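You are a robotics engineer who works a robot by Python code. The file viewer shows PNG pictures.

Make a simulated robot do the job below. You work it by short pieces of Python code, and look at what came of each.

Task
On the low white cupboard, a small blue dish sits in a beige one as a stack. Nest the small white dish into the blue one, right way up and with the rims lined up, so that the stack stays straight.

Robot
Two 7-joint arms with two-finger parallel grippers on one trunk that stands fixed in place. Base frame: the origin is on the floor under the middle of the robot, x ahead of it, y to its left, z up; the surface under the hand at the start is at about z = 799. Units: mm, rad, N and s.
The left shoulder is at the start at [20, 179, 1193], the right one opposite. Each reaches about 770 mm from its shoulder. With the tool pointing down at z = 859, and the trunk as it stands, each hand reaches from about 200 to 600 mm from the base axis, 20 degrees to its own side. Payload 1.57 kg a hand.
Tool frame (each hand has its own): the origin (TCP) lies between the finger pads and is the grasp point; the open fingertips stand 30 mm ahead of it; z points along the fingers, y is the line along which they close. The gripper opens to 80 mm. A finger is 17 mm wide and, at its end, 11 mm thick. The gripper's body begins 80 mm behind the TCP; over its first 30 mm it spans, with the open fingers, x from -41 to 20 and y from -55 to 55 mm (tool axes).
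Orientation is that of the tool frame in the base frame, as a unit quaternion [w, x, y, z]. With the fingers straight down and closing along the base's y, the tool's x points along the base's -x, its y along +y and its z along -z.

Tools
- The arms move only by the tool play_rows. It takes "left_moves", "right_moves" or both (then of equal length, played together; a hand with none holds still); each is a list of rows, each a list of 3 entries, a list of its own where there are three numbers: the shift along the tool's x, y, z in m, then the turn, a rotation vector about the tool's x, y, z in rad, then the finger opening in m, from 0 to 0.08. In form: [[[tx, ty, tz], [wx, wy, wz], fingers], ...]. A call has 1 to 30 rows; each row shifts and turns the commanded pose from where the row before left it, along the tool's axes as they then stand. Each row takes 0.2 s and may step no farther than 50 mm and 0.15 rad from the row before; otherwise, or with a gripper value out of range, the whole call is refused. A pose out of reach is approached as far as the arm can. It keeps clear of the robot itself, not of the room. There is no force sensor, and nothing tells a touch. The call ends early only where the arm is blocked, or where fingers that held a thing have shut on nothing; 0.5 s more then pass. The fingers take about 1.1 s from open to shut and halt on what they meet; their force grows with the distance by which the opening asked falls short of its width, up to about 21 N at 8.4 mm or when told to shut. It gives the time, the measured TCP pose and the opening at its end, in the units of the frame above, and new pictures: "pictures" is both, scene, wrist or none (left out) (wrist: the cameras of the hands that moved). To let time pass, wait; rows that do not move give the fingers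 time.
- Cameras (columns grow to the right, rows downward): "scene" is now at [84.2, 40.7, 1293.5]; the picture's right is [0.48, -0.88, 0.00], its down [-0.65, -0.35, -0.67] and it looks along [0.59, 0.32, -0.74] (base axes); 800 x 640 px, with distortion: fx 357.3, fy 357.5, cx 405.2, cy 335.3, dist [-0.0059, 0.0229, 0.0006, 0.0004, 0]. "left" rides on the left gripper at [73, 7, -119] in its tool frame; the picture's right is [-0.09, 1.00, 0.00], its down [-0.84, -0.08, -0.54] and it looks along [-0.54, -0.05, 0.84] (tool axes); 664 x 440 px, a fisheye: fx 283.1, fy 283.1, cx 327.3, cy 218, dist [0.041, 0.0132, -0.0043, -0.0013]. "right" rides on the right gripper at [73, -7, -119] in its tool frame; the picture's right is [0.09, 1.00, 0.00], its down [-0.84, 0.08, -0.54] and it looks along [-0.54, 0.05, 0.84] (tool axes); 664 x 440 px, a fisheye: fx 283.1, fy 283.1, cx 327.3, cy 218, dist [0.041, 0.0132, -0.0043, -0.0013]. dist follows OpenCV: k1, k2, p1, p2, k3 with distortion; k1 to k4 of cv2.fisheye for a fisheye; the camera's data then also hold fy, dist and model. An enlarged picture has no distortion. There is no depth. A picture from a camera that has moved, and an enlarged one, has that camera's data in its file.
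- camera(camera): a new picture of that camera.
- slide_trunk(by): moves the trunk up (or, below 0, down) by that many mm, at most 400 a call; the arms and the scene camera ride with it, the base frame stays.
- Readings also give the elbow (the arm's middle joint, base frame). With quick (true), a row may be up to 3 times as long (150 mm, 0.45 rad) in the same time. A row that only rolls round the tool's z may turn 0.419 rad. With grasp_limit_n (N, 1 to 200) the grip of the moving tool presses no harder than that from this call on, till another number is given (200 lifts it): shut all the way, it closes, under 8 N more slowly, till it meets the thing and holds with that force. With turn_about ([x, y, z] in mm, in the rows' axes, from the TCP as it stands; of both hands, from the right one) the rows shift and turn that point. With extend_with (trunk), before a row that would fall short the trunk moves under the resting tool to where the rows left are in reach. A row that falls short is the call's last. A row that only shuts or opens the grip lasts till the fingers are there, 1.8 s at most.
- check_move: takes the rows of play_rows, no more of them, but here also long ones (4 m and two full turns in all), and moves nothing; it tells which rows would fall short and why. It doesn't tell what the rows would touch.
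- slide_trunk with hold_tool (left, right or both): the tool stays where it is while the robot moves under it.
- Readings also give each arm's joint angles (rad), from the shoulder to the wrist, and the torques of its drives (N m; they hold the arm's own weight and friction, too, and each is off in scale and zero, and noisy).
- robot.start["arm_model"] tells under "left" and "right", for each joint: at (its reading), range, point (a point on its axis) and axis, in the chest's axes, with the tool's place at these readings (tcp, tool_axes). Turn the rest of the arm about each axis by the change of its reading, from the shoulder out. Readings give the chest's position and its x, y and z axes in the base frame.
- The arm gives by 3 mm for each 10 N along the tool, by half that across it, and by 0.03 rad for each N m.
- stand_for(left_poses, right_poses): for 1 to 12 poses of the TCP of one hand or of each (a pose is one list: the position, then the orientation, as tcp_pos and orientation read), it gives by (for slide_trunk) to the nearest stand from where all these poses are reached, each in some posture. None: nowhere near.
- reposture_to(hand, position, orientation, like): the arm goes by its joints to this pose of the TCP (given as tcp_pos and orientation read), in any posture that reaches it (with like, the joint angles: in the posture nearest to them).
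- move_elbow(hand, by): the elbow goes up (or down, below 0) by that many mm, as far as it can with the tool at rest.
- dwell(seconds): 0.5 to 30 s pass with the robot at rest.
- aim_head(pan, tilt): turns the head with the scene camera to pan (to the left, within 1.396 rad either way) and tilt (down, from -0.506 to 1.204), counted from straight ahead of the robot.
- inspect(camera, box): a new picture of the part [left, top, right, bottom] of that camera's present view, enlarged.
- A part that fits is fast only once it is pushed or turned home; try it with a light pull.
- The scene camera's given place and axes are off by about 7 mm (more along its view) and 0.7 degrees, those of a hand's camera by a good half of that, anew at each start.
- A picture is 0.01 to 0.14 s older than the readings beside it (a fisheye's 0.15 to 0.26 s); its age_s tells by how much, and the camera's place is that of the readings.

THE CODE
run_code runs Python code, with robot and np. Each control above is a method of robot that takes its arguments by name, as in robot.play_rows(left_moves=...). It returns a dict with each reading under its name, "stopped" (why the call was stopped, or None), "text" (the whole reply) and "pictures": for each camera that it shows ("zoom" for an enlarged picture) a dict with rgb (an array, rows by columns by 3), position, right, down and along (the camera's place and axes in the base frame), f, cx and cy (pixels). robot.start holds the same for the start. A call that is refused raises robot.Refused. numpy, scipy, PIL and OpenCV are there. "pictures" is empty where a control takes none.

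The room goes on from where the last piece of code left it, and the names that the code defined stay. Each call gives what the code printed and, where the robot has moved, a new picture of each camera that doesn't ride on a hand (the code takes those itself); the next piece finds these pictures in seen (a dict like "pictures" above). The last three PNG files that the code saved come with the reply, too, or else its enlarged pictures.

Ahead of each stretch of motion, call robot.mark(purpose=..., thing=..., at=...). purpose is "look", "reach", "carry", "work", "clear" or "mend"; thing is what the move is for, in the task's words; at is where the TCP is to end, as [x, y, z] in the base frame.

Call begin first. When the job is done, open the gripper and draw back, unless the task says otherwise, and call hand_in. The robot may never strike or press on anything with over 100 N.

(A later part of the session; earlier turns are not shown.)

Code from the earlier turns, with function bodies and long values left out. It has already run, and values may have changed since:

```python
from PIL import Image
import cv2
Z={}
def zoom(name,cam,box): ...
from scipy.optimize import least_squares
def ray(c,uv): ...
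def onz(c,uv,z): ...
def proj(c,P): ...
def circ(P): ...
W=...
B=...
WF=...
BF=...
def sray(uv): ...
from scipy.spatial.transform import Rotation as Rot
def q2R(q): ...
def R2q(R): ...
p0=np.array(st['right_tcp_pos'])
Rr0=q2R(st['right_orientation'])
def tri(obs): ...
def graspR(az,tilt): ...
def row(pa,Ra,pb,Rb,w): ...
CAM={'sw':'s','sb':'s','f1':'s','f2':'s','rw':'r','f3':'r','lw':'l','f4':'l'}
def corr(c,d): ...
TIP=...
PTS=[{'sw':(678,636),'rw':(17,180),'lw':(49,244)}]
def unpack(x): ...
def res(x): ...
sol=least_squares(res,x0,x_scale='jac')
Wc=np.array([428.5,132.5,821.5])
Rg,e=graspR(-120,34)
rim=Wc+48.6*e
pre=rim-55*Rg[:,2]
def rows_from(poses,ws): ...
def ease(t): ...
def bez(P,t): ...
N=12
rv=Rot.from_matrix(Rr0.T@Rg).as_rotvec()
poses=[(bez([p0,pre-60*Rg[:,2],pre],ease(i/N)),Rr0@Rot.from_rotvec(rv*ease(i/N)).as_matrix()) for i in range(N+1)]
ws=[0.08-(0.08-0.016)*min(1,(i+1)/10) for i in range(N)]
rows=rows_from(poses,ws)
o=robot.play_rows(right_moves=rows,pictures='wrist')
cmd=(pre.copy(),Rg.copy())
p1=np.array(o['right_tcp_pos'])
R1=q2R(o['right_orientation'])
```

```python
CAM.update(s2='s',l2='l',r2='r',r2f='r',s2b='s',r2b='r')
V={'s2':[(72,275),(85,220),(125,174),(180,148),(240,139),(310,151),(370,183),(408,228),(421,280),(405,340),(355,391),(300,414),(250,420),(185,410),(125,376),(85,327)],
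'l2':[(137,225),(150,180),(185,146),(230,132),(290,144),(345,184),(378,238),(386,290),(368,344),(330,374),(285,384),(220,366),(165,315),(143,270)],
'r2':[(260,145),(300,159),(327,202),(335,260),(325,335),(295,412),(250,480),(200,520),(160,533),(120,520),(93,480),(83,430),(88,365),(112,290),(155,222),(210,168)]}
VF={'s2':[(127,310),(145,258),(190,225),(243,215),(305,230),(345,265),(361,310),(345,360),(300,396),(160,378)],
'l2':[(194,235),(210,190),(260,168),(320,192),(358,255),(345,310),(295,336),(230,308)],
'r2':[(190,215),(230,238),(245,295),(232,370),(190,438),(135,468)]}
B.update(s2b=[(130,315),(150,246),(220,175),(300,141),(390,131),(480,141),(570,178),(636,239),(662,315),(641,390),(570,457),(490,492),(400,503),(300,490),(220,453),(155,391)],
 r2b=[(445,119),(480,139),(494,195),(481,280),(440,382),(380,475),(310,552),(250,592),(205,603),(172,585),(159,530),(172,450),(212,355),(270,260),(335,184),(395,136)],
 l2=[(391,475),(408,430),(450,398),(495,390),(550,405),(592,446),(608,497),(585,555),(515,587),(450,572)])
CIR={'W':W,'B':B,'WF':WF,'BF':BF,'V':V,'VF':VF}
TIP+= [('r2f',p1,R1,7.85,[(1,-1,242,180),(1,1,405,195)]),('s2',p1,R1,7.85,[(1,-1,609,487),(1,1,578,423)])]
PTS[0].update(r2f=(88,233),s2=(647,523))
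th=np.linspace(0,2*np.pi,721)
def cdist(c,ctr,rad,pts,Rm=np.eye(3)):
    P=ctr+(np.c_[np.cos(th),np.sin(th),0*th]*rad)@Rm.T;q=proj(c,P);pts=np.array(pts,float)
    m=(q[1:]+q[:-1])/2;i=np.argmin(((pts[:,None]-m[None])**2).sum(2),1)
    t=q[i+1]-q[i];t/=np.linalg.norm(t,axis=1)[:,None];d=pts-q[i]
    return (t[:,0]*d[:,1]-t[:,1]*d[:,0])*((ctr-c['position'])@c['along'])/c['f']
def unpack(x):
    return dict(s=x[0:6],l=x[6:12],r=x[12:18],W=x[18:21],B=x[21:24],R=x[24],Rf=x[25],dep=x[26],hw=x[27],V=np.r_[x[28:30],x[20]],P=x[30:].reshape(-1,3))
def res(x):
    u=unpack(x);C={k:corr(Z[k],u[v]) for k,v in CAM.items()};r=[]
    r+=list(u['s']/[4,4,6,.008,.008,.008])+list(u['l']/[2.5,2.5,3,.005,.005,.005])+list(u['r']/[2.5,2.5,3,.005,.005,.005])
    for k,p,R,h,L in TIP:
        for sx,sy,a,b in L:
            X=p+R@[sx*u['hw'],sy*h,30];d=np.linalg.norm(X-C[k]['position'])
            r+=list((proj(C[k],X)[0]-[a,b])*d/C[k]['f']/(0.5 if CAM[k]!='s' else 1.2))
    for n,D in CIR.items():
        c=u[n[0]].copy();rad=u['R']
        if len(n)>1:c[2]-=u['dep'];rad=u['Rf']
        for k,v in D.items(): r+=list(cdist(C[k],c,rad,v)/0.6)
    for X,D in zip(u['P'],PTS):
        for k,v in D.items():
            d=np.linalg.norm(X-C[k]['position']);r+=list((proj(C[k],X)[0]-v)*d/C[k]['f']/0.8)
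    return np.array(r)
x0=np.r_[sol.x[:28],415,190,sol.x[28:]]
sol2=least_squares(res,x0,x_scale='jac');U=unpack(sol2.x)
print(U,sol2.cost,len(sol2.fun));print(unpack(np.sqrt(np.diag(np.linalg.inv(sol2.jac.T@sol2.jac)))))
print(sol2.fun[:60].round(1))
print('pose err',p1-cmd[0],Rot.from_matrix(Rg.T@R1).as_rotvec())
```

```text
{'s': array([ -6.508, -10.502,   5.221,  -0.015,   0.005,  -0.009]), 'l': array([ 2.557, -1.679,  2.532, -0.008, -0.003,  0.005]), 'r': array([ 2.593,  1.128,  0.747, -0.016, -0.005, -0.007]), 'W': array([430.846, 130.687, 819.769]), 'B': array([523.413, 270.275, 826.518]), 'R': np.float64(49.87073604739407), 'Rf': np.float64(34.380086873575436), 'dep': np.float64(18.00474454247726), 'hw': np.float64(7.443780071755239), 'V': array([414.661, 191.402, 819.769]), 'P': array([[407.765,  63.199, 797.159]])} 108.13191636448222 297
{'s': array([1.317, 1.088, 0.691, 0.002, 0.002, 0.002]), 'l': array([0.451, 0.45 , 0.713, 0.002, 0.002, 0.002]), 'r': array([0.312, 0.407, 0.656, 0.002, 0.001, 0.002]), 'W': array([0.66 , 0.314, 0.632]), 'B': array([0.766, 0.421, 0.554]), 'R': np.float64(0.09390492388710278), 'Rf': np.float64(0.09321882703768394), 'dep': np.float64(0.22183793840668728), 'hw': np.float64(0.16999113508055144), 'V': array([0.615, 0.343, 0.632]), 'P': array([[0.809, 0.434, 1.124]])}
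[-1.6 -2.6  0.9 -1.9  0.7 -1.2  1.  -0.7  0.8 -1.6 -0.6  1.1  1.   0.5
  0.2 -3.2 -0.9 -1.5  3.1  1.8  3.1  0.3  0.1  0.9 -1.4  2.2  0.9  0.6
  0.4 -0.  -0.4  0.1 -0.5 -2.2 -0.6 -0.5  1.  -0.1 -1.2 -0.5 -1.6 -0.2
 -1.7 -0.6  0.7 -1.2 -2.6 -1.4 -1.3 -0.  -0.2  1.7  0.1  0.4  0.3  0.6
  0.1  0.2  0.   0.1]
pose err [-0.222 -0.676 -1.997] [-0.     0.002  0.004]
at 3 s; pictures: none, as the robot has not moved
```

```python
POSE={k:CAM[k]+('1' if '2' in k[1:] and k!='f2' else '0') for k in CAM};print(POSE)
PN=['s0','l0','r0','s1','l1']
def res3(x):
    u=unpack(x[:33]);pe=dict(zip(PN,x[33:].reshape(-1,6)));pe['r1']=np.zeros(6)
    C0={k:corr(Z[k],u[v]) for k,v in CAM.items()};C={k:corr(C0[k],pe[POSE[k]]) for k in CAM};r=[]
    r+=list(u['s']/[5,5,6,.008,.008,.008])+list(u['l']/[2.5,2.5,3,.005,.005,.005])+list(u['r']/[2.5,2.5,3,.005,.005,.005])
    for k in PN:r+=list(pe[k]/[.7,.7,.7,.002,.002,.002])
    for k,p,R,h,L in TIP:
        c=C[k] if CAM[k]=='s' else C0[k]
        for sx,sy,a,b in L:
            X=p+R@[sx*u['hw'],sy*(h+0.9),30];d=np.linalg.norm(X-c['position'])
            r+=list((proj(c,X)[0]-[a,b])*d/c['f']/(0.35 if CAM[k]!='s' else 1.2))
    for n,D in CIR.items():
        c=u[n[0]].copy();rad=u['R']
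        if len(n)>1:c[2]-=u['dep'];rad=u['Rf']
        for k,v in D.items(): r+=list(cdist(C[k],c,rad,v)/0.6)
    for X,D in zip(u['P'],PTS):
        for k,v in D.items():
            d=np.linalg.norm(X-C[k]['position']);r+=list((proj(C[k],X)[0]-v)*d/C[k]['f']/0.8)
    return np.array(r)
sol3=least_squares(res3,np.r_[sol2.x,np.zeros(30)],x_scale='jac');U=unpack(sol3.x[:33])
print(U,sol3.cost);print(sol3.fun[:90].round(1))
# rim and wall profile overlay
def overlay(k,circles,name,cam=None):
    c=corr(Z[k],U[cam or CAM[k]]);im=Z[k]['rgb'].copy()
    for ctr,rad in circles:
        for q in proj(c,ctr+np.c_[np.cos(th),np.sin(th),0*th][::8]*rad): cv2.circle(im,tuple(int(round(v)) for v in q),1,(255,0,0),-1)
    Image.fromarray(im).save(name)
overlay('r2',[(U['V'],U['R']),(U['V']-[0,0,U['dep']],U['Rf']),(U['V']-[0,0,22],35.5),(U['B'],U['R'])],'o1.png')
overlay('r2b',[(U['B'],U['R']),(U['B']-[0,0,6.7],U['R']),(U['B']-[0,0,28.7],35.5)],'o2.png')
```

```text
{'sw': 's0', 'sb': 's0', 'f1': 's0', 'f2': 's0', 'rw': 'r0', 'f3': 'r0', 'lw': 'l0', 'f4': 'l0', 's2': 's1', 'l2': 'l1', 'r2': 'r1', 'r2f': 'r1', 's2b': 's1', 'r2b': 'r1'}
{'s': array([-3.854, -9.464,  4.202, -0.013, -0.001, -0.01 ]), 'l': array([ 1.874, -0.707, -0.037, -0.003,  0.002,  0.002]), 'r': array([ 1.638,  3.307,  0.131, -0.004,  0.002, -0.008]), 'W': array([429.788, 131.537, 821.087]), 'B': array([521.82 , 271.581, 827.915]), 'R': np.float64(49.88097371904873), 'Rf': np.float64(34.37491479412394), 'dep': np.float64(18.004014639098145), 'hw': np.float64(7.482888519626742), 'V': array([413.387, 192.088, 821.087]), 'P': array([[406.847,  63.943, 798.464]])} 78.24418196603106
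[-0.8 -1.9  0.7 -1.6 -0.1 -1.3  0.7 -0.3 -0.  -0.5  0.3  0.5  0.7  1.3
  0.  -0.8  0.5 -1.6 -0.2 -0.2 -0.  -0.3  0.  -0.5 -0.1  0.5 -0.3 -0.3
  0.   0.7 -0.2  1.5  1.2 -1.8 -1.   0.7  0.1 -0.1  0.1 -0.1 -0.1  0.2
  0.1  0.4 -0.  -0.4 -0.   0.1  1.8  1.5  1.6 -0.3  1.5  1.2 -0.8  3.2
  0.5  1.1 -0.5 -0.1  0.1  1.1 -0.1 -2.6  0.  -0.1 -0.1 -0.3 -0.4 -0.2
 -0.8  0.2 -0.3 -0.1 -1.8 -2.5 -1.6 -2.2 -0.4  0.9 -0.   1.2 -0.2  0.1
  0.1  0.4 -0.   0.  -0.2 -0.1]
at 3 s; pictures: o1.png, o2.png
```

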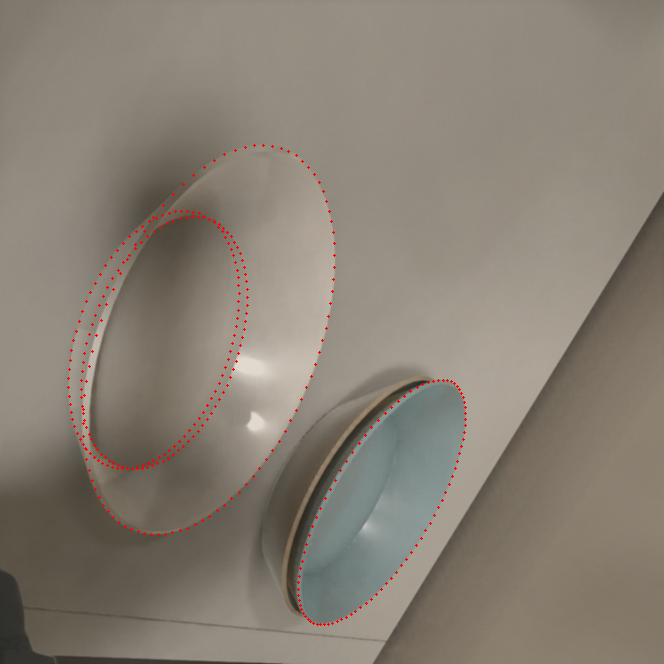

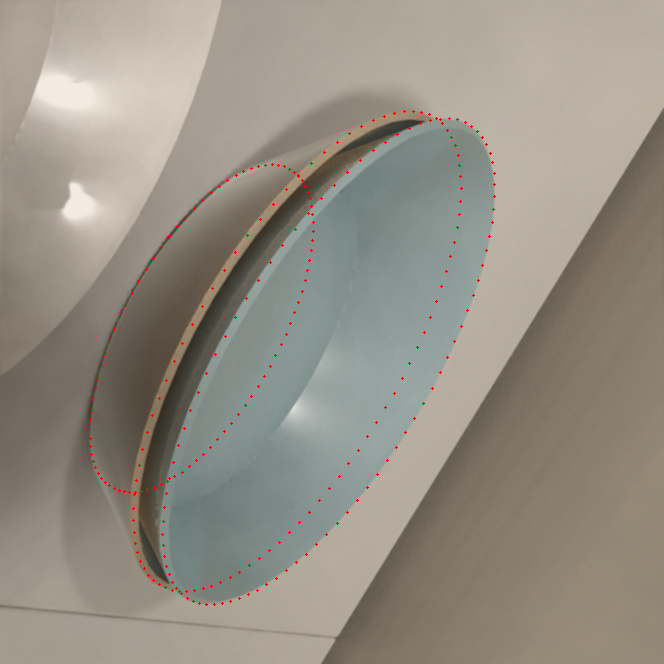

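```python
Vc=U['V'].copy();Bc=U['B'].copy()
rim=Vc+49.05*e+[0,0,0.5];g=rim-20.5*Rg[:,2]
N=9
poses=[(bez([p1,g-40*Rg[:,2],g-28*Rg[:,2],g],ease(i/N)),Rg) for i in range(N+1)]
for p,_ in poses: print((Rg.T@(rim-p)).round(1))
rows=rows_from(poses,[0.016]*N)
robot.mark(purpose='reach',thing='small white dish',at=g.tolist())
o=robot.play_rows(right_moves=rows,pictures='wrist')
def state(o):
    p=np.array(o['right_tcp_pos']);R=q2R(o['right_orientation'])
    print(o['stopped'],o['time'],p,Rot.from_matrix(Rg.T@R).as_rotvec(),o['right_width'],o['right_joint torques']);return p,R
p2,R2=state(o);print(g,R2.T@(rim-p2))
zoom('r3','right',[270,75,470,275]);zoom('s3','scene',[380,325,500,420]);zoom('l3','left',[170,80,330,225]);
```

```text
[43.  37.9 78. ]
[38.8 34.1 76.3]
[28.7 25.3 71.6]
[17.5 15.4 65.1]
[ 8.5  7.5 57.4]
[ 3.1  2.7 48.7]
[ 0.7  0.7 39.4]
[ 0.1  0.1 30.4]
[ 0.   0.  23.3]
[-0.  -0.  20.5]
None 5.3 [382.2 140.  839.6] [-0.001  0.001  0.001] 15.7 [11.39, -1.88, 5.37, 3.05, -0.16, -0.4, 0.07]
[383.13  139.682 838.582] [-0.993 -0.422 21.448]
r3 (664, 664, 3) 815.7 180.6 484.2 [ 0.722  0.174 -0.67 ]
s3 (640, 800, 3) 2382.2 167.8 72.2 [ 0.591  0.324 -0.739]
l3 (664, 664, 3) 988.8 653.7 605.3 [ 0.539 -0.049 -0.841]
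at 5 s; pictures: scene, r3.png, s3.png, l3.png
```

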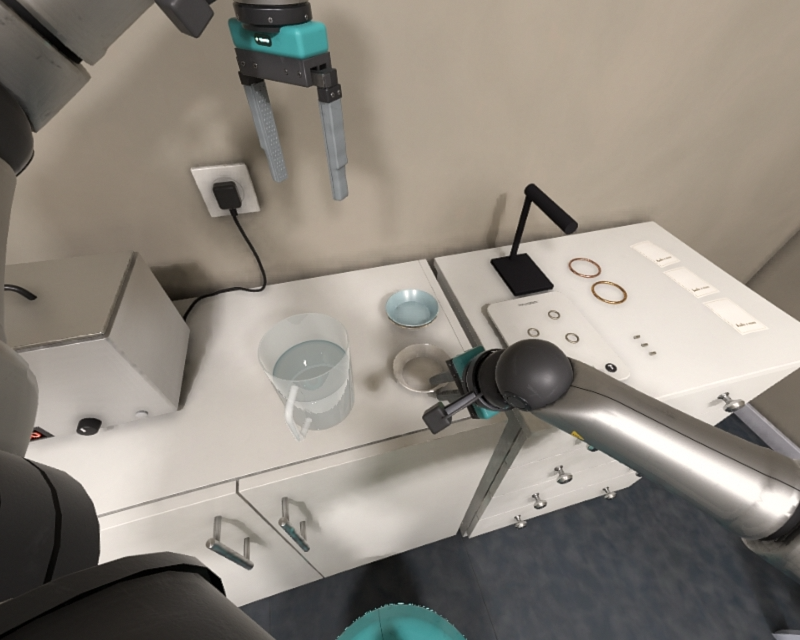

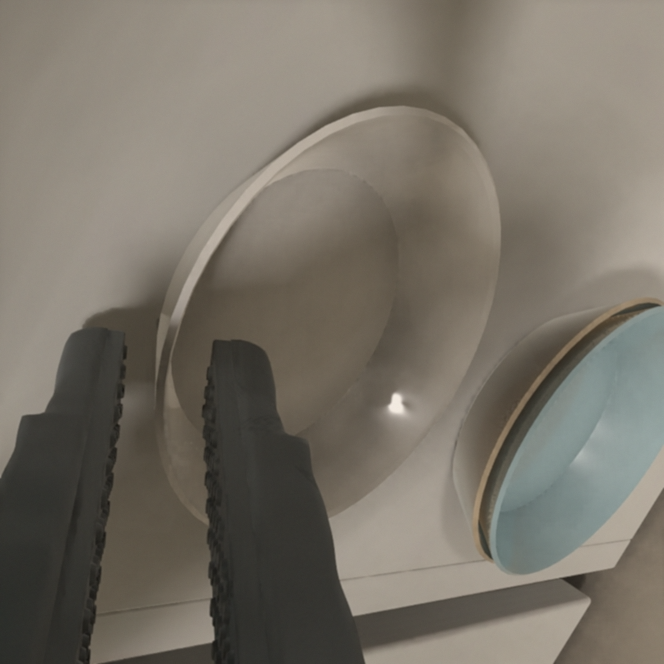

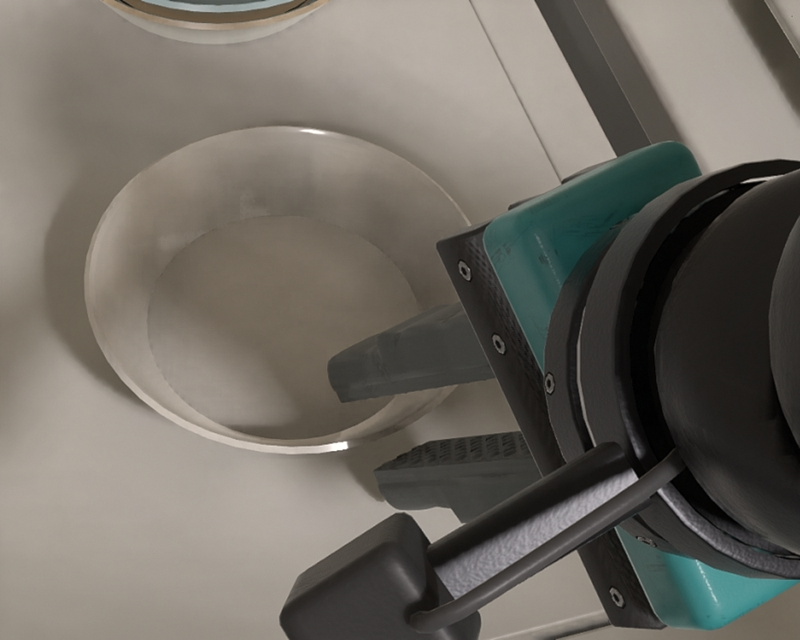

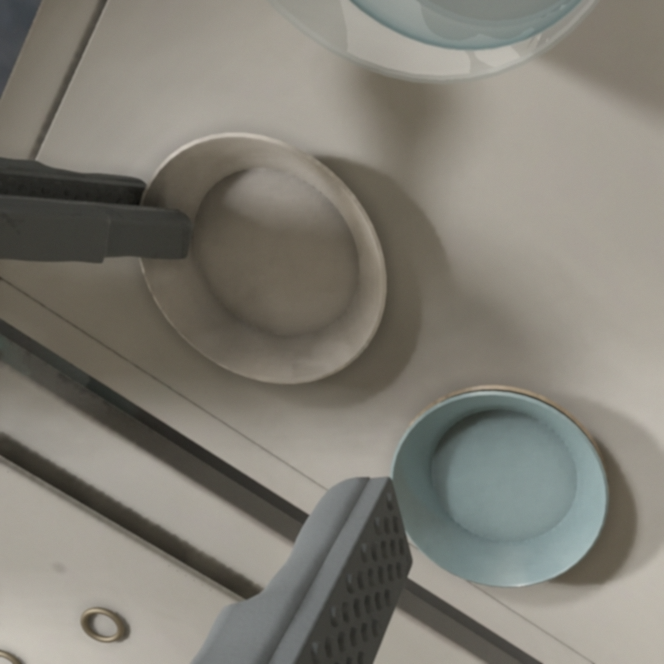

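```python
CAM.update(r3='r',s3='s',l3='l')
def fitdish(obs,c0,tilt=True):
    def f(x):
        Rm=Rot.from_rotvec([x[3],x[4],0]).as_matrix();r=[]
        for k,rimp,flo,w in obs:
            c=corr(Z[k],U[CAM[k]])
            if rimp:r+=list(w*cdist(c,x[:3],U['R'],rimp,Rm))
            if flo:r+=list(w*cdist(c,x[:3]-Rm[:,2]*U['dep'],U['Rf'],flo,Rm))
        if not tilt:r+=list(x[3:]*1e4)
        return np.array(r)
    s=least_squares(f,np.r_[c0,0,0],x_scale=[1,1,1,.02,.02]);return s.x[:3],np.degrees(s.x[3:]),np.std(s.fun)
r3rim=[(400,105),(450,120),(485,162),(501,230),(493,305),(465,385),(410,460),(340,514),(190,511),(163,465),(156,410),(170,320),(205,245),(260,174),(330,124)]
r3fl=[(325,168),(370,186),(398,245),(389,320),(350,388),(305,427),(180,400),(172,360),(280,179)]
for t in (False,True):
    c,tl,sd=fitdish([('r3',r3rim,r3fl,1)],Vc,t);print(c,tl,sd,R2.T@(c+49.05*e+[0,0,.5]-p2))
overlay('r3',[(Vc,U['R']),(Vc-[0,0,U['dep']],U['Rf']),(Bc,U['R'])],'o1.png')
for k,uvs in (('l3',[(143,204)]),('s3',[(374,470),(340,403)]),('r3',[(126,332),(213,340)])):
    print(k,proj(corr(Z[k],U[CAM[k]]),p2+np.array([[7.5,-8.75,30],[7.5,8.75,30],[-7.5,8.75,30]])@R2.T).round(),uvs)
```

```text
[410.029 192.194 821.376] [ 0. -0.] 0.3288196403498424 [ 1.969 -1.579 20.324]
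[410.524 192.625 820.728] [ 0.229 -0.583] 0.2858623947073034 [ 1.754 -1.427 21.209]
l3 [[151. 187.]
 [178. 208.]
 [171. 244.]] [(143, 204)]
s3 [[372. 473.]
 [341. 405.]
 [393. 378.]] [(374, 470), (340, 403)]
r3 [[129. 339.]
 [217. 347.]
 [208. 414.]] [(126, 332), (213, 340)]
at 5 s; pictures: o1.png
```

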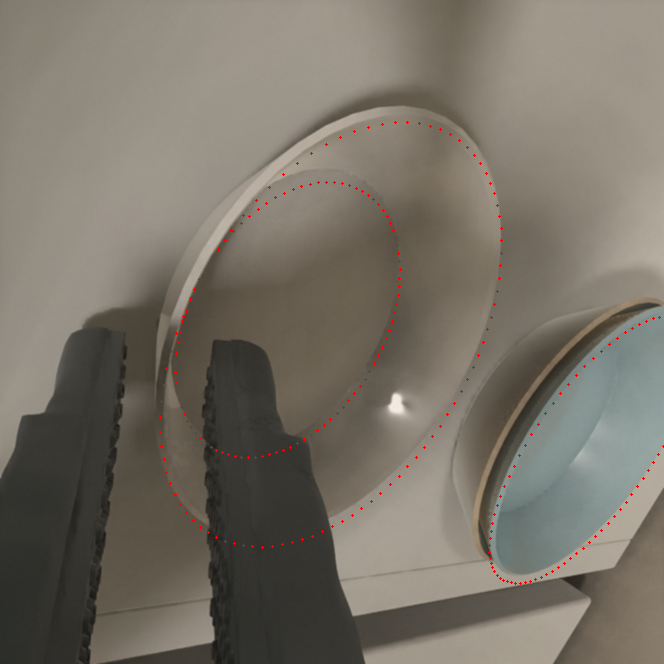

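```python
robot.mark(purpose='reach',thing='small white dish',at=p2.tolist())
o=robot.play_rows(right_moves=[[[0,0,0],[0,0,0],0.0]],pictures='wrist')
p3,R3=state(o)
zoom('r4','right',[270,75,470,275]);zoom('l4','left',[170,80,330,225]);
```

```text
None 6.1 [382.4 139.8 840. ] [0.001 0.    0.003] 3.5 [10.76, -2.7, 4.95, 2.77, -0.23, -0.4, 0.1]
r4 (664, 664, 3) 815.7 180.6 484.2 [ 0.722  0.174 -0.669]
l4 (664, 664, 3) 988.8 653.7 605.3 [ 0.539 -0.049 -0.841]
at 6 s; pictures: scene, r4.png, l4.png
```

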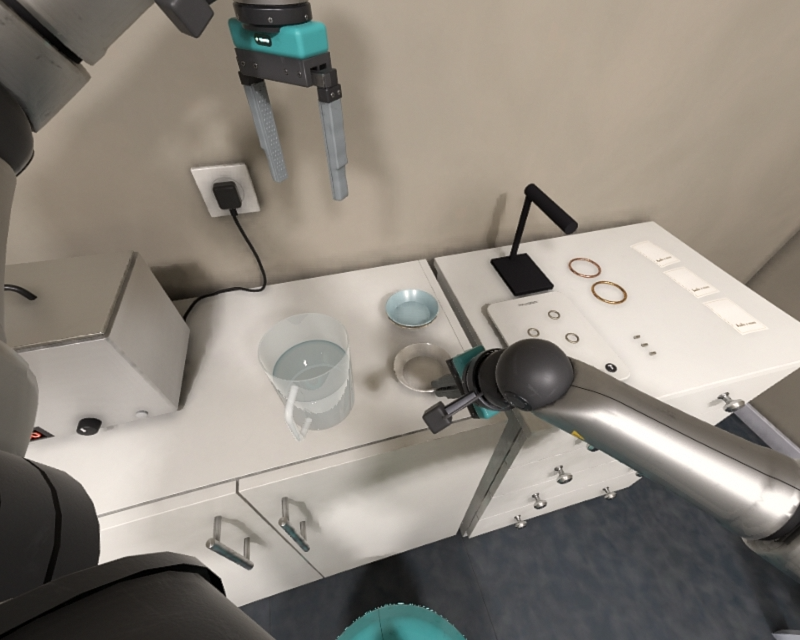

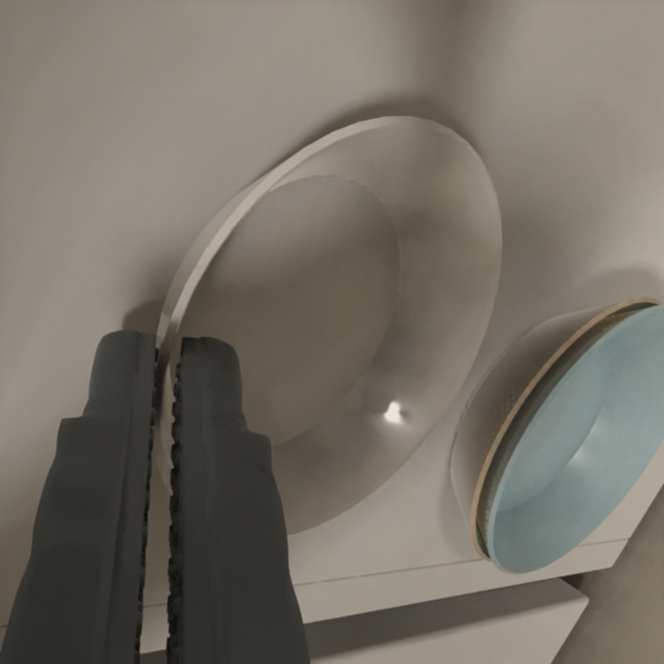

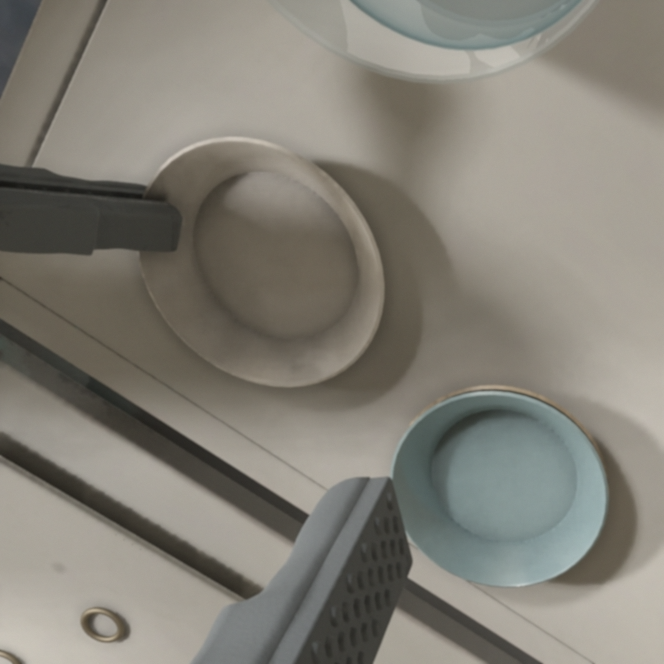

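```python
dxy=np.r_[(Bc-Vc)[:2],0]
up=p3+[0,0,50]+dxy*0.15
N=7
poses=[(bez([p3,p3+[0,0,35],up],ease(i/N)),Rg) for i in range(N+1)]
robot.mark(purpose='carry',thing='small white dish',at=(p3+dxy+[0,0,20]).tolist())
o=robot.play_rows(right_moves=rows_from(poses,[0]*N),pictures='wrist')
p4,R4=state(o)
zoom('r5','right',[280,75,500,295]);zoom('l5','left',[160,80,330,235]);zoom('s5','scene',[365,280,500,395]);CAM.update(r5='r',l5='l',s5='s')
```

```text
None 7.8 [398.6 152.  891.5] [-0.     0.002  0.004] 3.5 [12.04, -2.74, 5.72, 2.49, -0.3, -0.69, 0.06]
r5 (664, 664, 3) 712.8 130.4 440.9 [ 0.721  0.173 -0.671]
l5 (664, 664, 3) 917.4 654.4 571.2 [ 0.539 -0.049 -0.841]
s5 (640, 800, 3) 1988.7 247.9 307.6 [ 0.591  0.324 -0.739]
at 8 s; pictures: scene, r5.png, l5.png, s5.png
```

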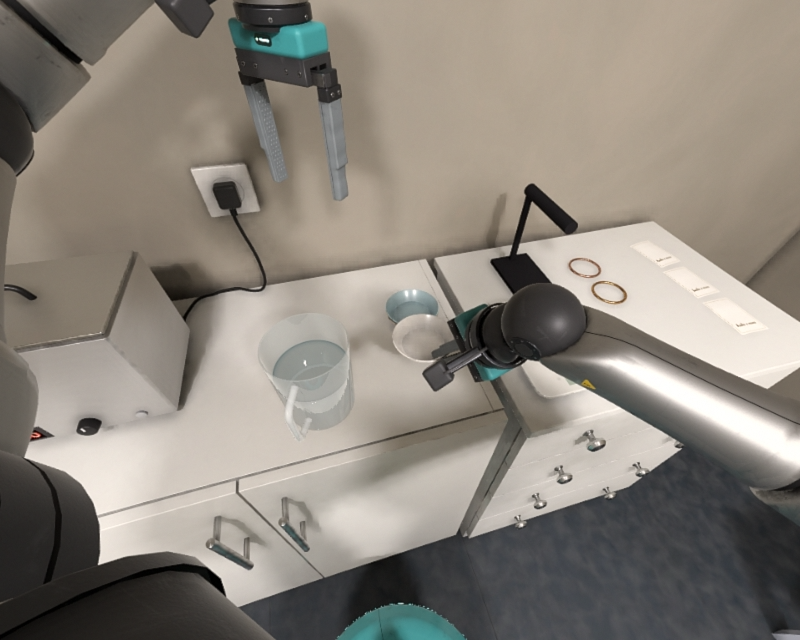

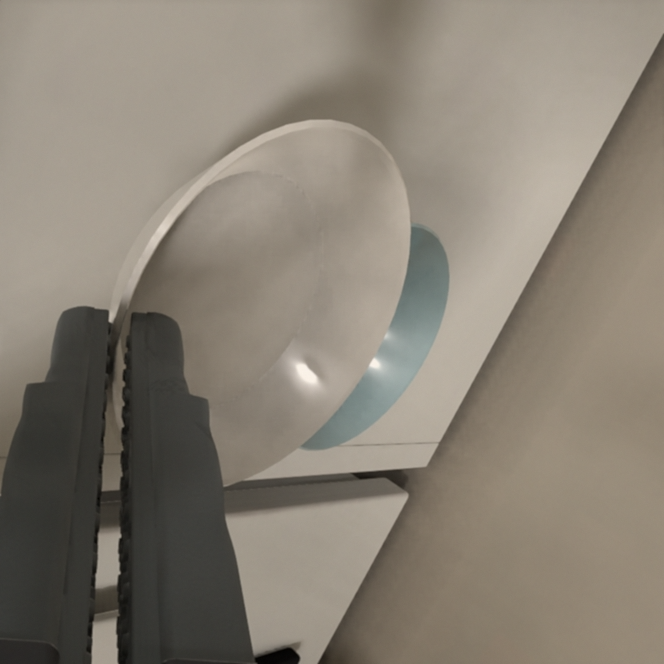

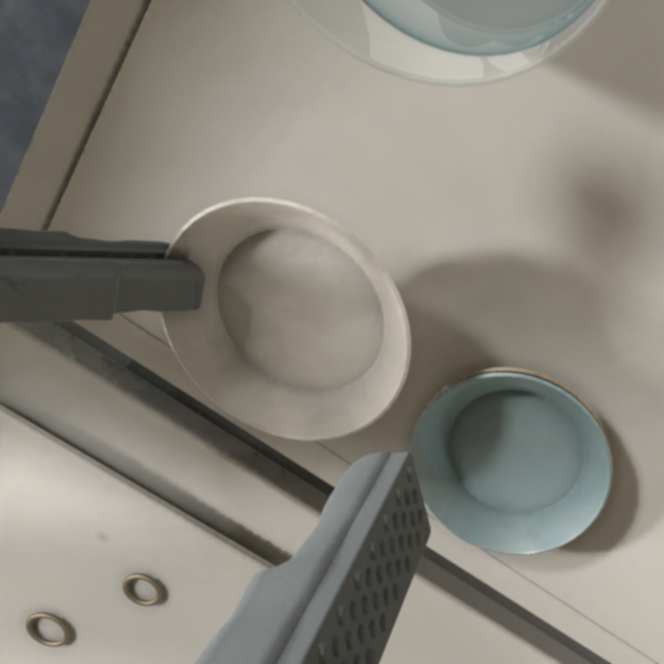

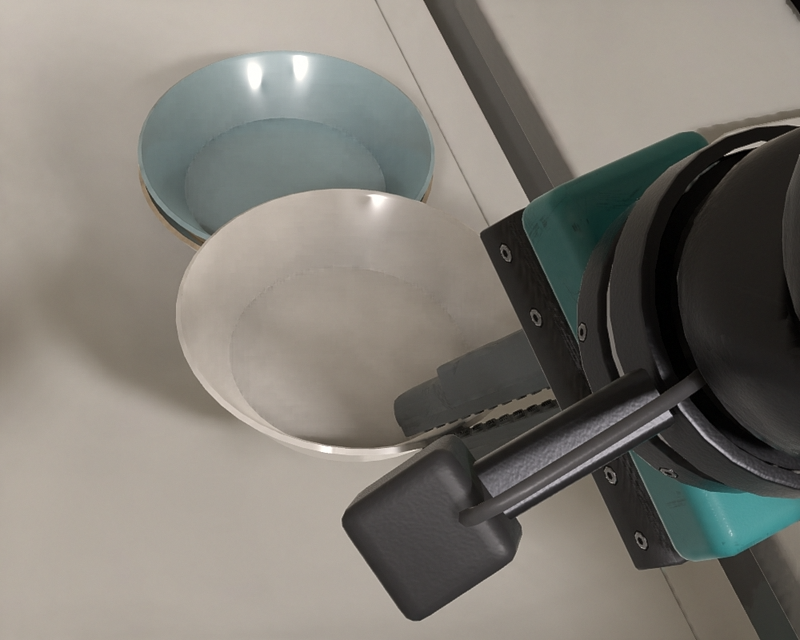

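```python
r5rim=[(320,119),(365,131),(396,166),(411,230),(403,292),(378,355),(335,413),(285,458),(230,485),(113,400),(122,310),(150,243),(197,182),(255,139)]
r5fl=[(250,171),(293,183),(317,222),(321,260),(305,322),(275,365),(240,394),(205,186)]
l5rim=[(165,252),(195,214),(255,197),(320,212),(372,254),(402,305),(411,350),(393,405),(355,431),(305,440),(240,421),(190,378),(165,335)]
l5fl=[(218,290),(235,247),(280,227),(345,253),(383,320),(366,369),(315,389),(250,360)]
s5rim=[(176,315),(188,265),(225,222),(280,196),(340,188),(410,197),(470,225),(400,454),(340,456),(280,441),(220,403),(185,355)]
s5fl=[(230,350),(245,306),(290,275),(340,266),(400,278),(440,307),(245,400)]
l5b=[(413,445),(432,405),(470,379),(505,372),(555,384),(595,418),(613,470),(590,526),(525,554),(465,540)]
s5b=[(138,155),(150,113),(190,75),(240,56),(285,51),(340,58),(390,81),(423,115),(435,155),(428,190),(150,195),(185,231)]
r5b=[(413,224),(438,238),(450,280),(442,325),(415,380),(375,423),(320,450)]
obs=[('r5',r5rim,r5fl,1),('l5',l5rim,l5fl,1),('s5',s5rim,s5fl,1)]
c0=Vc+p4-p3
for ob in obs:
    print(ob[0],fitdish([ob],c0),fitdish([ob],c0,False)[0])
print('all',fitdish(obs,c0),c0)
ob_b=[('r5',r5b,None,1),('l5',l5b,None,1),('s5',s5b,None,1)]
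for k,v,_,_ in ob_b: print(k,circ(onz(corr(Z[k],U[CAM[k]]),v,Bc[2])))
print(fitdish(ob_b,Bc,False),Bc)
```

```text
r5 (array([430.586, 203.441, 872.461]), array([ 0.557, -0.524]), np.float64(0.2854600796449139)) [429.692 202.658 873.581]
l5 (array([428.572, 201.928, 873.312]), array([1.688, 1.235]), np.float64(0.37597316580457907)) [429.184 200.884 870.204]
s5 (array([430.044, 201.362, 873.582]), array([2.201, 0.35 ]), np.float64(0.19941509942716779)) [429.82  201.831 873.98 ]
all (array([429.067, 201.861, 874.07 ]), array([1.18 , 0.566]), np.float64(0.617728792197699)) [429.587 204.288 872.587]
r5 [524.86  275.168  49.934   0.526]
l5 [521.369 272.376  49.584   0.294]
s5 [521.588 271.289  50.172   0.234]
(array([521.233, 271.935, 828.976]), array([ 0., -0.]), np.float64(0.7067419718808744)) [521.82  271.581 827.915]
at 8 s; pictures: none, as the robot has not moved
```

```python
D4=np.array([429.5,202.,873.5]);off=R4.T@(D4-p4);print(off)
dR=np.radians([-1.0,0,0])
Dt=np.array([522.2,272.2,828+6.8+14])
N=11;poses=[]
for i in range(N+1):
    t=ease(i/N);D=bez([D4,np.r_[Dt[:2]*.75+D4[:2]*.25,880],np.r_[Dt[:2],880],Dt],t)
    R=Rot.from_rotvec(dR*t).as_matrix()@R4;poses.append((D-R@off,R));print((D-Bc).round(1))
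rows=rows_from(poses,[0]*N);print(robot.check_move(right_moves=rows)['text'])
robot.mark(purpose='carry',thing='small white dish',at=poses[-1][0].tolist())
o=robot.play_rows(right_moves=rows,pictures='wrist');p5,R5=state(o);print(poses[-1][0],p5+R5@off)
zoom('r6','right',[280,75,470,265]);zoom('l6','left',[235,135,330,230]);zoom('s6','scene',[370,272,455,342]);CAM.update(r6='r',l6='l',s6='s')
```

```text
[-1.716 38.627 47.789]
[-92.3 -69.6  45.6]
[-87.5 -66.   46. ]
[-75.2 -56.6  47.1]
[-58.7 -44.1  48.3]
[-41.6 -31.1  49. ]
[-26.3 -19.6  48.4]
[-14.5 -10.6  45.8]
[-6.5 -4.6 41.2]
[-2.1 -1.2 35. ]
[-0.2  0.2 28.3]
[ 0.3  0.6 23. ]
[ 0.4  0.6 20.9]
every row is in reach
None 10.4 [491.2 222.1 867.8] [ 0.016 -0.005 -0.006] 3.5 [13.01, -3.29, 3.99, 2.68, -0.09, -0.66, 0.09]
[491.3   222.522 867.67 ] [521.916 271.854 848.828]
r6 (664, 664, 3) 857.1 156.1 508.8 [ 0.724  0.161 -0.671]
l6 (664, 664, 3) 1869.4 645.4 581.2 [ 0.539 -0.049 -0.841]
s6 (640, 800, 3) 3268.7 333.2 578.9 [ 0.591  0.324 -0.739]
at 10 s; pictures: scene, r6.png, l6.png, s6.png
```

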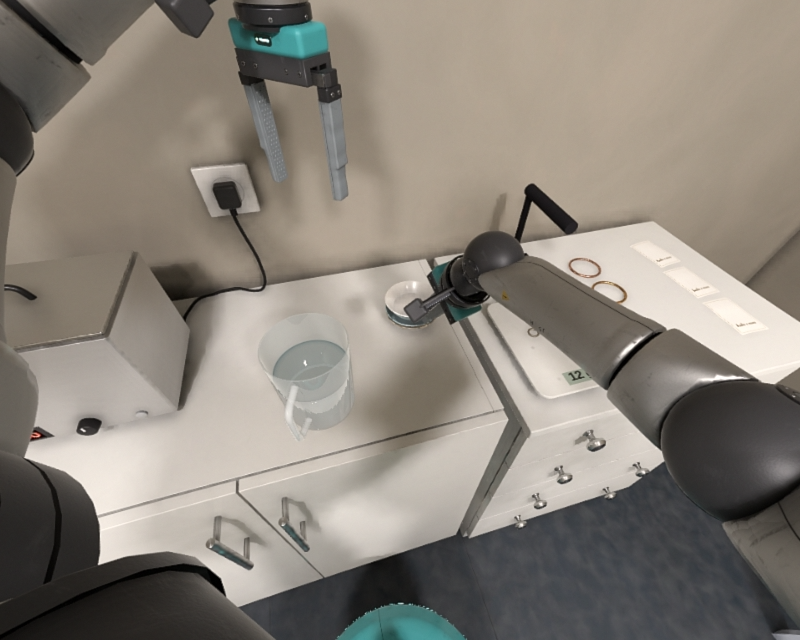

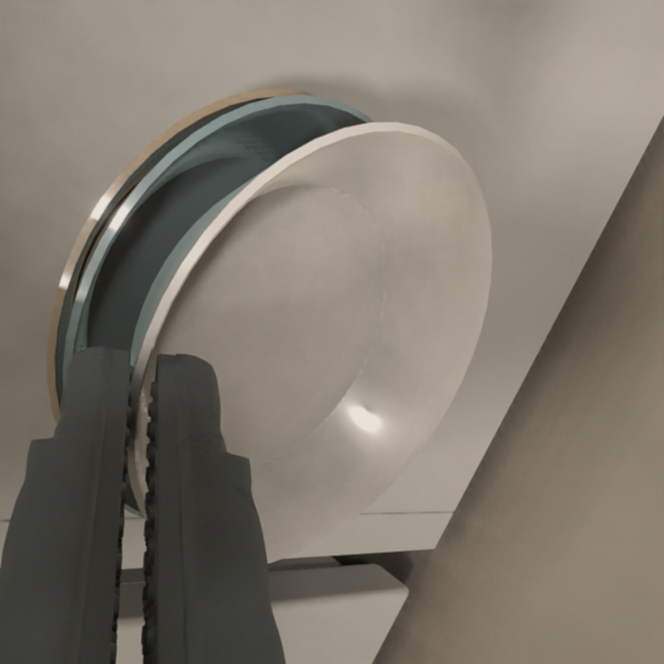

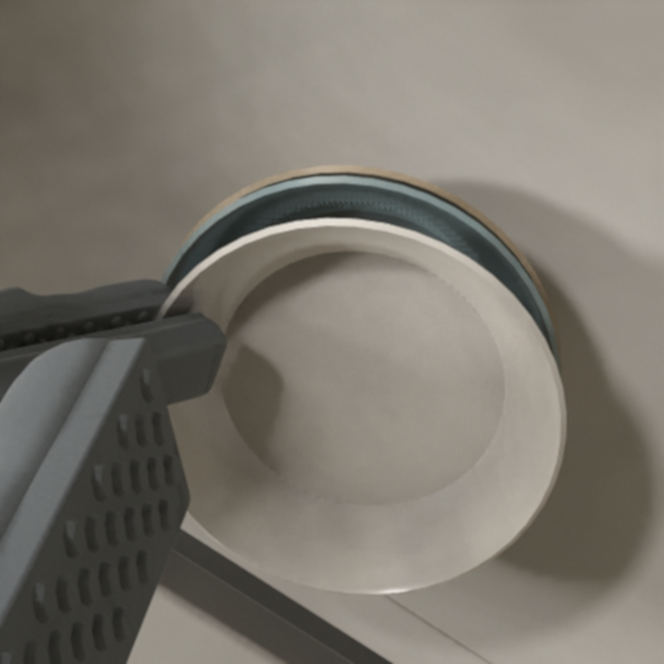

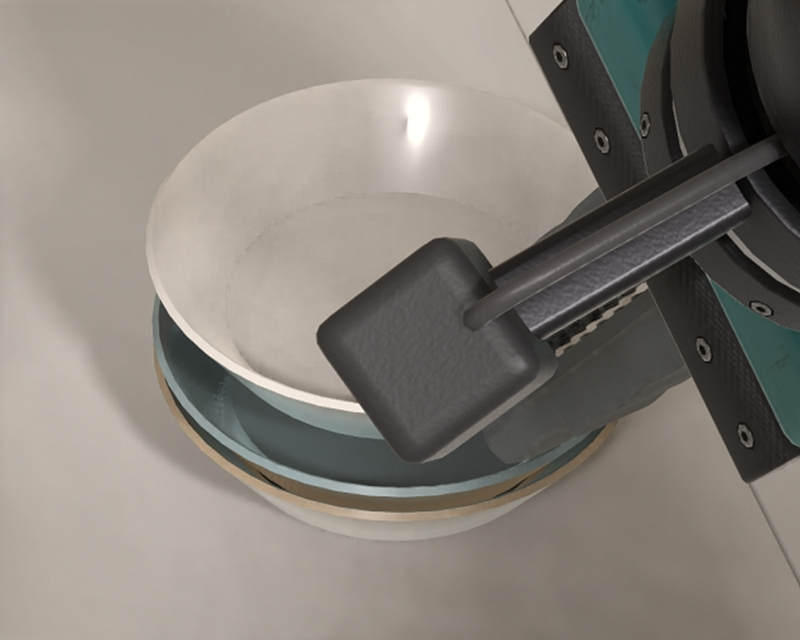

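```python
ow=[('r6',[(385,121),(435,134),(473,174),(492,250),(483,325),(455,398),(408,465),(350,522),(285,560),(127,440),(138,368),(172,285),(232,202),(305,146)],[(305,185),(355,201),(383,250),(381,310),(360,375),(320,428),(280,455)],1),
('l6',[(160,310),(190,270),(250,233),(330,217),(420,232),(495,277),(545,338),(567,420),(550,495),(495,560),(390,594),(300,584),(220,546)],[(345,251),(420,266),(480,311),(505,385),(485,452),(430,494),(370,505),(300,488),(245,440)],1),
('s6',[(146,240),(160,186),(205,135),(290,93),(390,78),(480,92),(560,125),(160,302),(210,357),(280,394),(360,413)],[(226,300),(250,245),(310,206),(395,192),(480,207),(525,231),(240,350)],1)]
obl=[('r6',[(295,95),(335,100),(365,116),(240,106),(180,144),(125,202),(85,270),(66,345)],None,1),
('l6',[(165,285),(200,235),(260,192),(335,175),(410,186),(480,222),(530,277),(555,335)],None,1),
('s6',[(152,320),(165,378),(215,440),(290,479),(395,497),(490,487),(560,456)],None,1)]
cw,tw,sd=fitdish(ow,Dt);cb,tb,sdb=fitdish(obl,Bc,False);print(cw,tw,sd,cb,sdb,cw-cb)
for a,b in zip(ow,obl):
    k=a[0];c=corr(Z[k],U[CAM[k]]);print(k,fitdish([a],Dt),circ(onz(c,a[1],849)),circ(onz(c,b[1],828)))
# relative fit: each camera gets a small free shift
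def relfit(ow,obl,d0):
    def f(x):
        Rm=Rot.from_rotvec([x[3],x[4],0]).as_matrix();r=[]
        for i,(a,b) in enumerate(zip(ow,obl)):
            c=corr(Z[a[0]],U[CAM[a[0]]]);sh=x[5+3*i:8+3*i];r+=list(sh*0.15)
            r+=list(cdist(c,Bc+sh,U['R'],b[1]))+list(cdist(c,Bc+sh+x[:3],U['R'],a[1],Rm))
            if a[2]:r+=list(cdist(c,Bc+sh+x[:3]-Rm[:,2]*U['dep'],U['Rf'],a[2],Rm))
        return np.array(r)
    s=least_squares(f,np.r_[d0,0,0,np.zeros(3*len(ow))],x_scale='jac');return s.x[:3],np.degrees(s.x[3:5]),s.x[5:].reshape(-1,3),np.std(s.fun)
rf=relfit(ow,obl,[0,0,21]);print(rf)
print('blue rim in tool',R5.T@(Bc+rf[2][0]+49.05*e+[0,0,.5]-p5),'white rim in tool',R5.T@(Bc+rf[2][0]+rf[0]+49.05*e+[0,0,.5]-p5))
```

```text
[523.937 273.465 846.69 ] [ 0.052 -0.322] 0.43135806279290123 [521.966 271.947 825.862] 0.6558286905591905 [ 1.971  1.518 20.828]
r6 (array([522.964, 272.551, 847.326]), array([-0.241,  0.092]), np.float64(0.21902482428405576)) [521.12  271.409  49.044   0.309] [519.455 270.019  49.249   0.144]
l6 (array([522.7  , 273.972, 849.329]), array([0.209, 0.353]), np.float64(0.17753270210263608)) [522.798 273.951  49.803   0.233] [520.032 272.873  48.666   0.195]
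s6 (array([524.965, 274.363, 846.558]), array([-0.575, -0.135]), np.float64(0.30386581908296856)) [522.239 273.256  49.411   0.164] [521.595 271.454  50.021   0.138]
(array([ 1.566,  1.47 , 21.084]), array([-0.313,  0.134]), array([[-0.802, -0.765, -1.331],
       [ 0.054,  0.732, -1.184],
       [ 0.323,  0.394, -1.032]]), np.float64(0.25774582896749887))
blue rim in tool [ -1.162 -15.471  38.523] white rim in tool [-1.956 -2.252 21.976]
at 10 s; pictures: none, as the robot has not moved
```

```python
zoom('l6f','left',[245,165,285,205]);CAM['l6f']='l'
for k,p,R in (('l6f',p5,R5),('l5',p4,R4),('s5',p4,R4)):
    c=corr(Z[k],U[CAM[k]]);print(k,proj(c,p+np.array([[7.5,2.6,z] for z in (30,25,20,15)]+[[7.5,-2.6,30]])@R.T).round(1).tolist())
Image.fromarray(Z['l5']['rgb'][220:340,110:230]).resize((840,840),Image.BICUBIC).save('c1.png')
Image.fromarray(Z['s5']['rgb'][370:480,380:520]).resize((980,770),Image.BICUBIC).save('c2.png')
```

```text
l6f (664, 664, 3) 2477.0 891.3 629.5 [ 0.539 -0.049 -0.841]
l6f [[295.3, 268.3], [275.1, 272.4], [254.5, 276.5], [233.5, 280.8], [274.3, 251.9]]
l5 [[194.8, 262.9], [182.9, 262.7], [170.8, 262.4], [158.5, 262.2], [186.7, 256.3]]
s5 [[400.4, 436.2], [407.2, 433.8], [414.1, 431.3], [421.2, 428.8], [408.5, 453.7]]
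at 10 s; pictures: l6f.png, c1.png, c2.png
```

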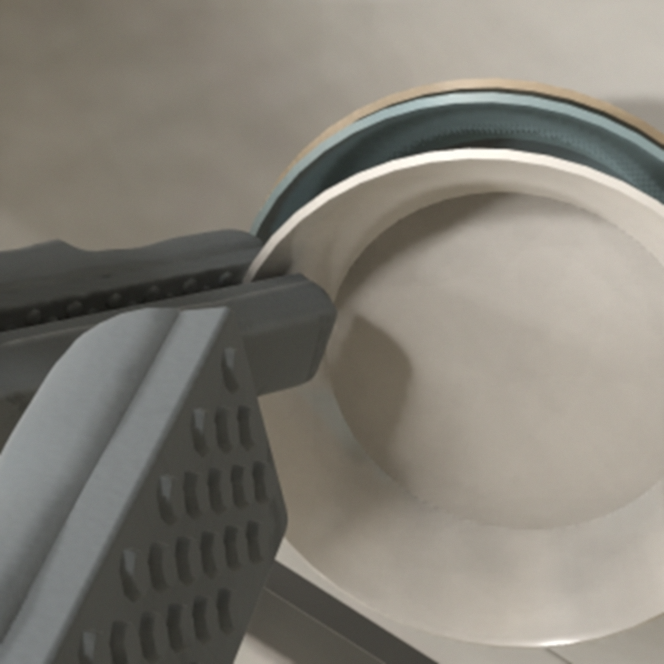

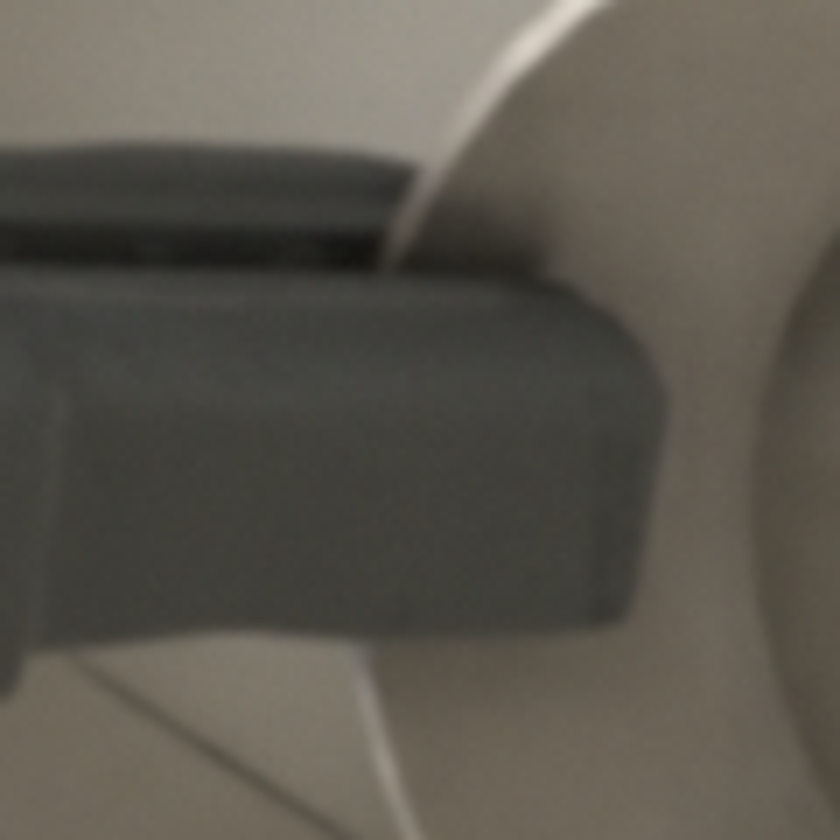

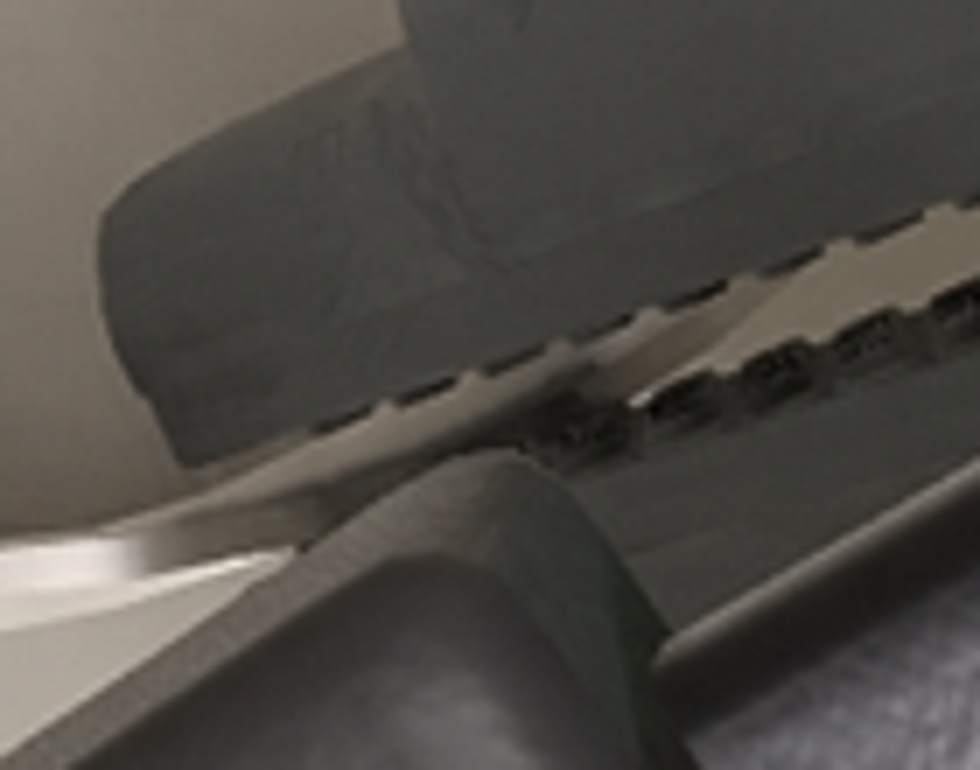

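```python
tgt=p5+[-1.5,-1.4,-8.6]
N=4;poses=[(bez([p5,tgt],ease(i/N)),R5) for i in range(N+1)]
robot.mark(purpose='carry',thing='small white dish',at=tgt.tolist())
o=robot.play_rows(right_moves=rows_from(poses,[0]*N),pictures='wrist');p6,R6=state(o);print(tgt,p6-p5)
zoom('r7','right',[280,75,470,265]);zoom('l7','left',[235,135,330,230]);zoom('s7','scene',[370,272,455,342]);CAM.update(r7='r',l7='l',s7='s')
```

```text
None 11.6 [491.3 219.7 858.5] [ 0.013 -0.009 -0.007] 3.5 [12.08, -3.55, 3.49, 2.35, -0.09, -0.61, 0.07]
[489.7 220.7 859.2] [ 0.1 -2.4 -9.3]
r7 (664, 664, 3) 857.1 156.1 508.8 [ 0.725  0.162 -0.67 ]
l7 (664, 664, 3) 1869.4 645.4 581.2 [ 0.539 -0.049 -0.841]
s7 (640, 800, 3) 3268.7 333.2 578.9 [ 0.591  0.324 -0.739]
at 12 s; pictures: scene, r7.png, l7.png, s7.png
```

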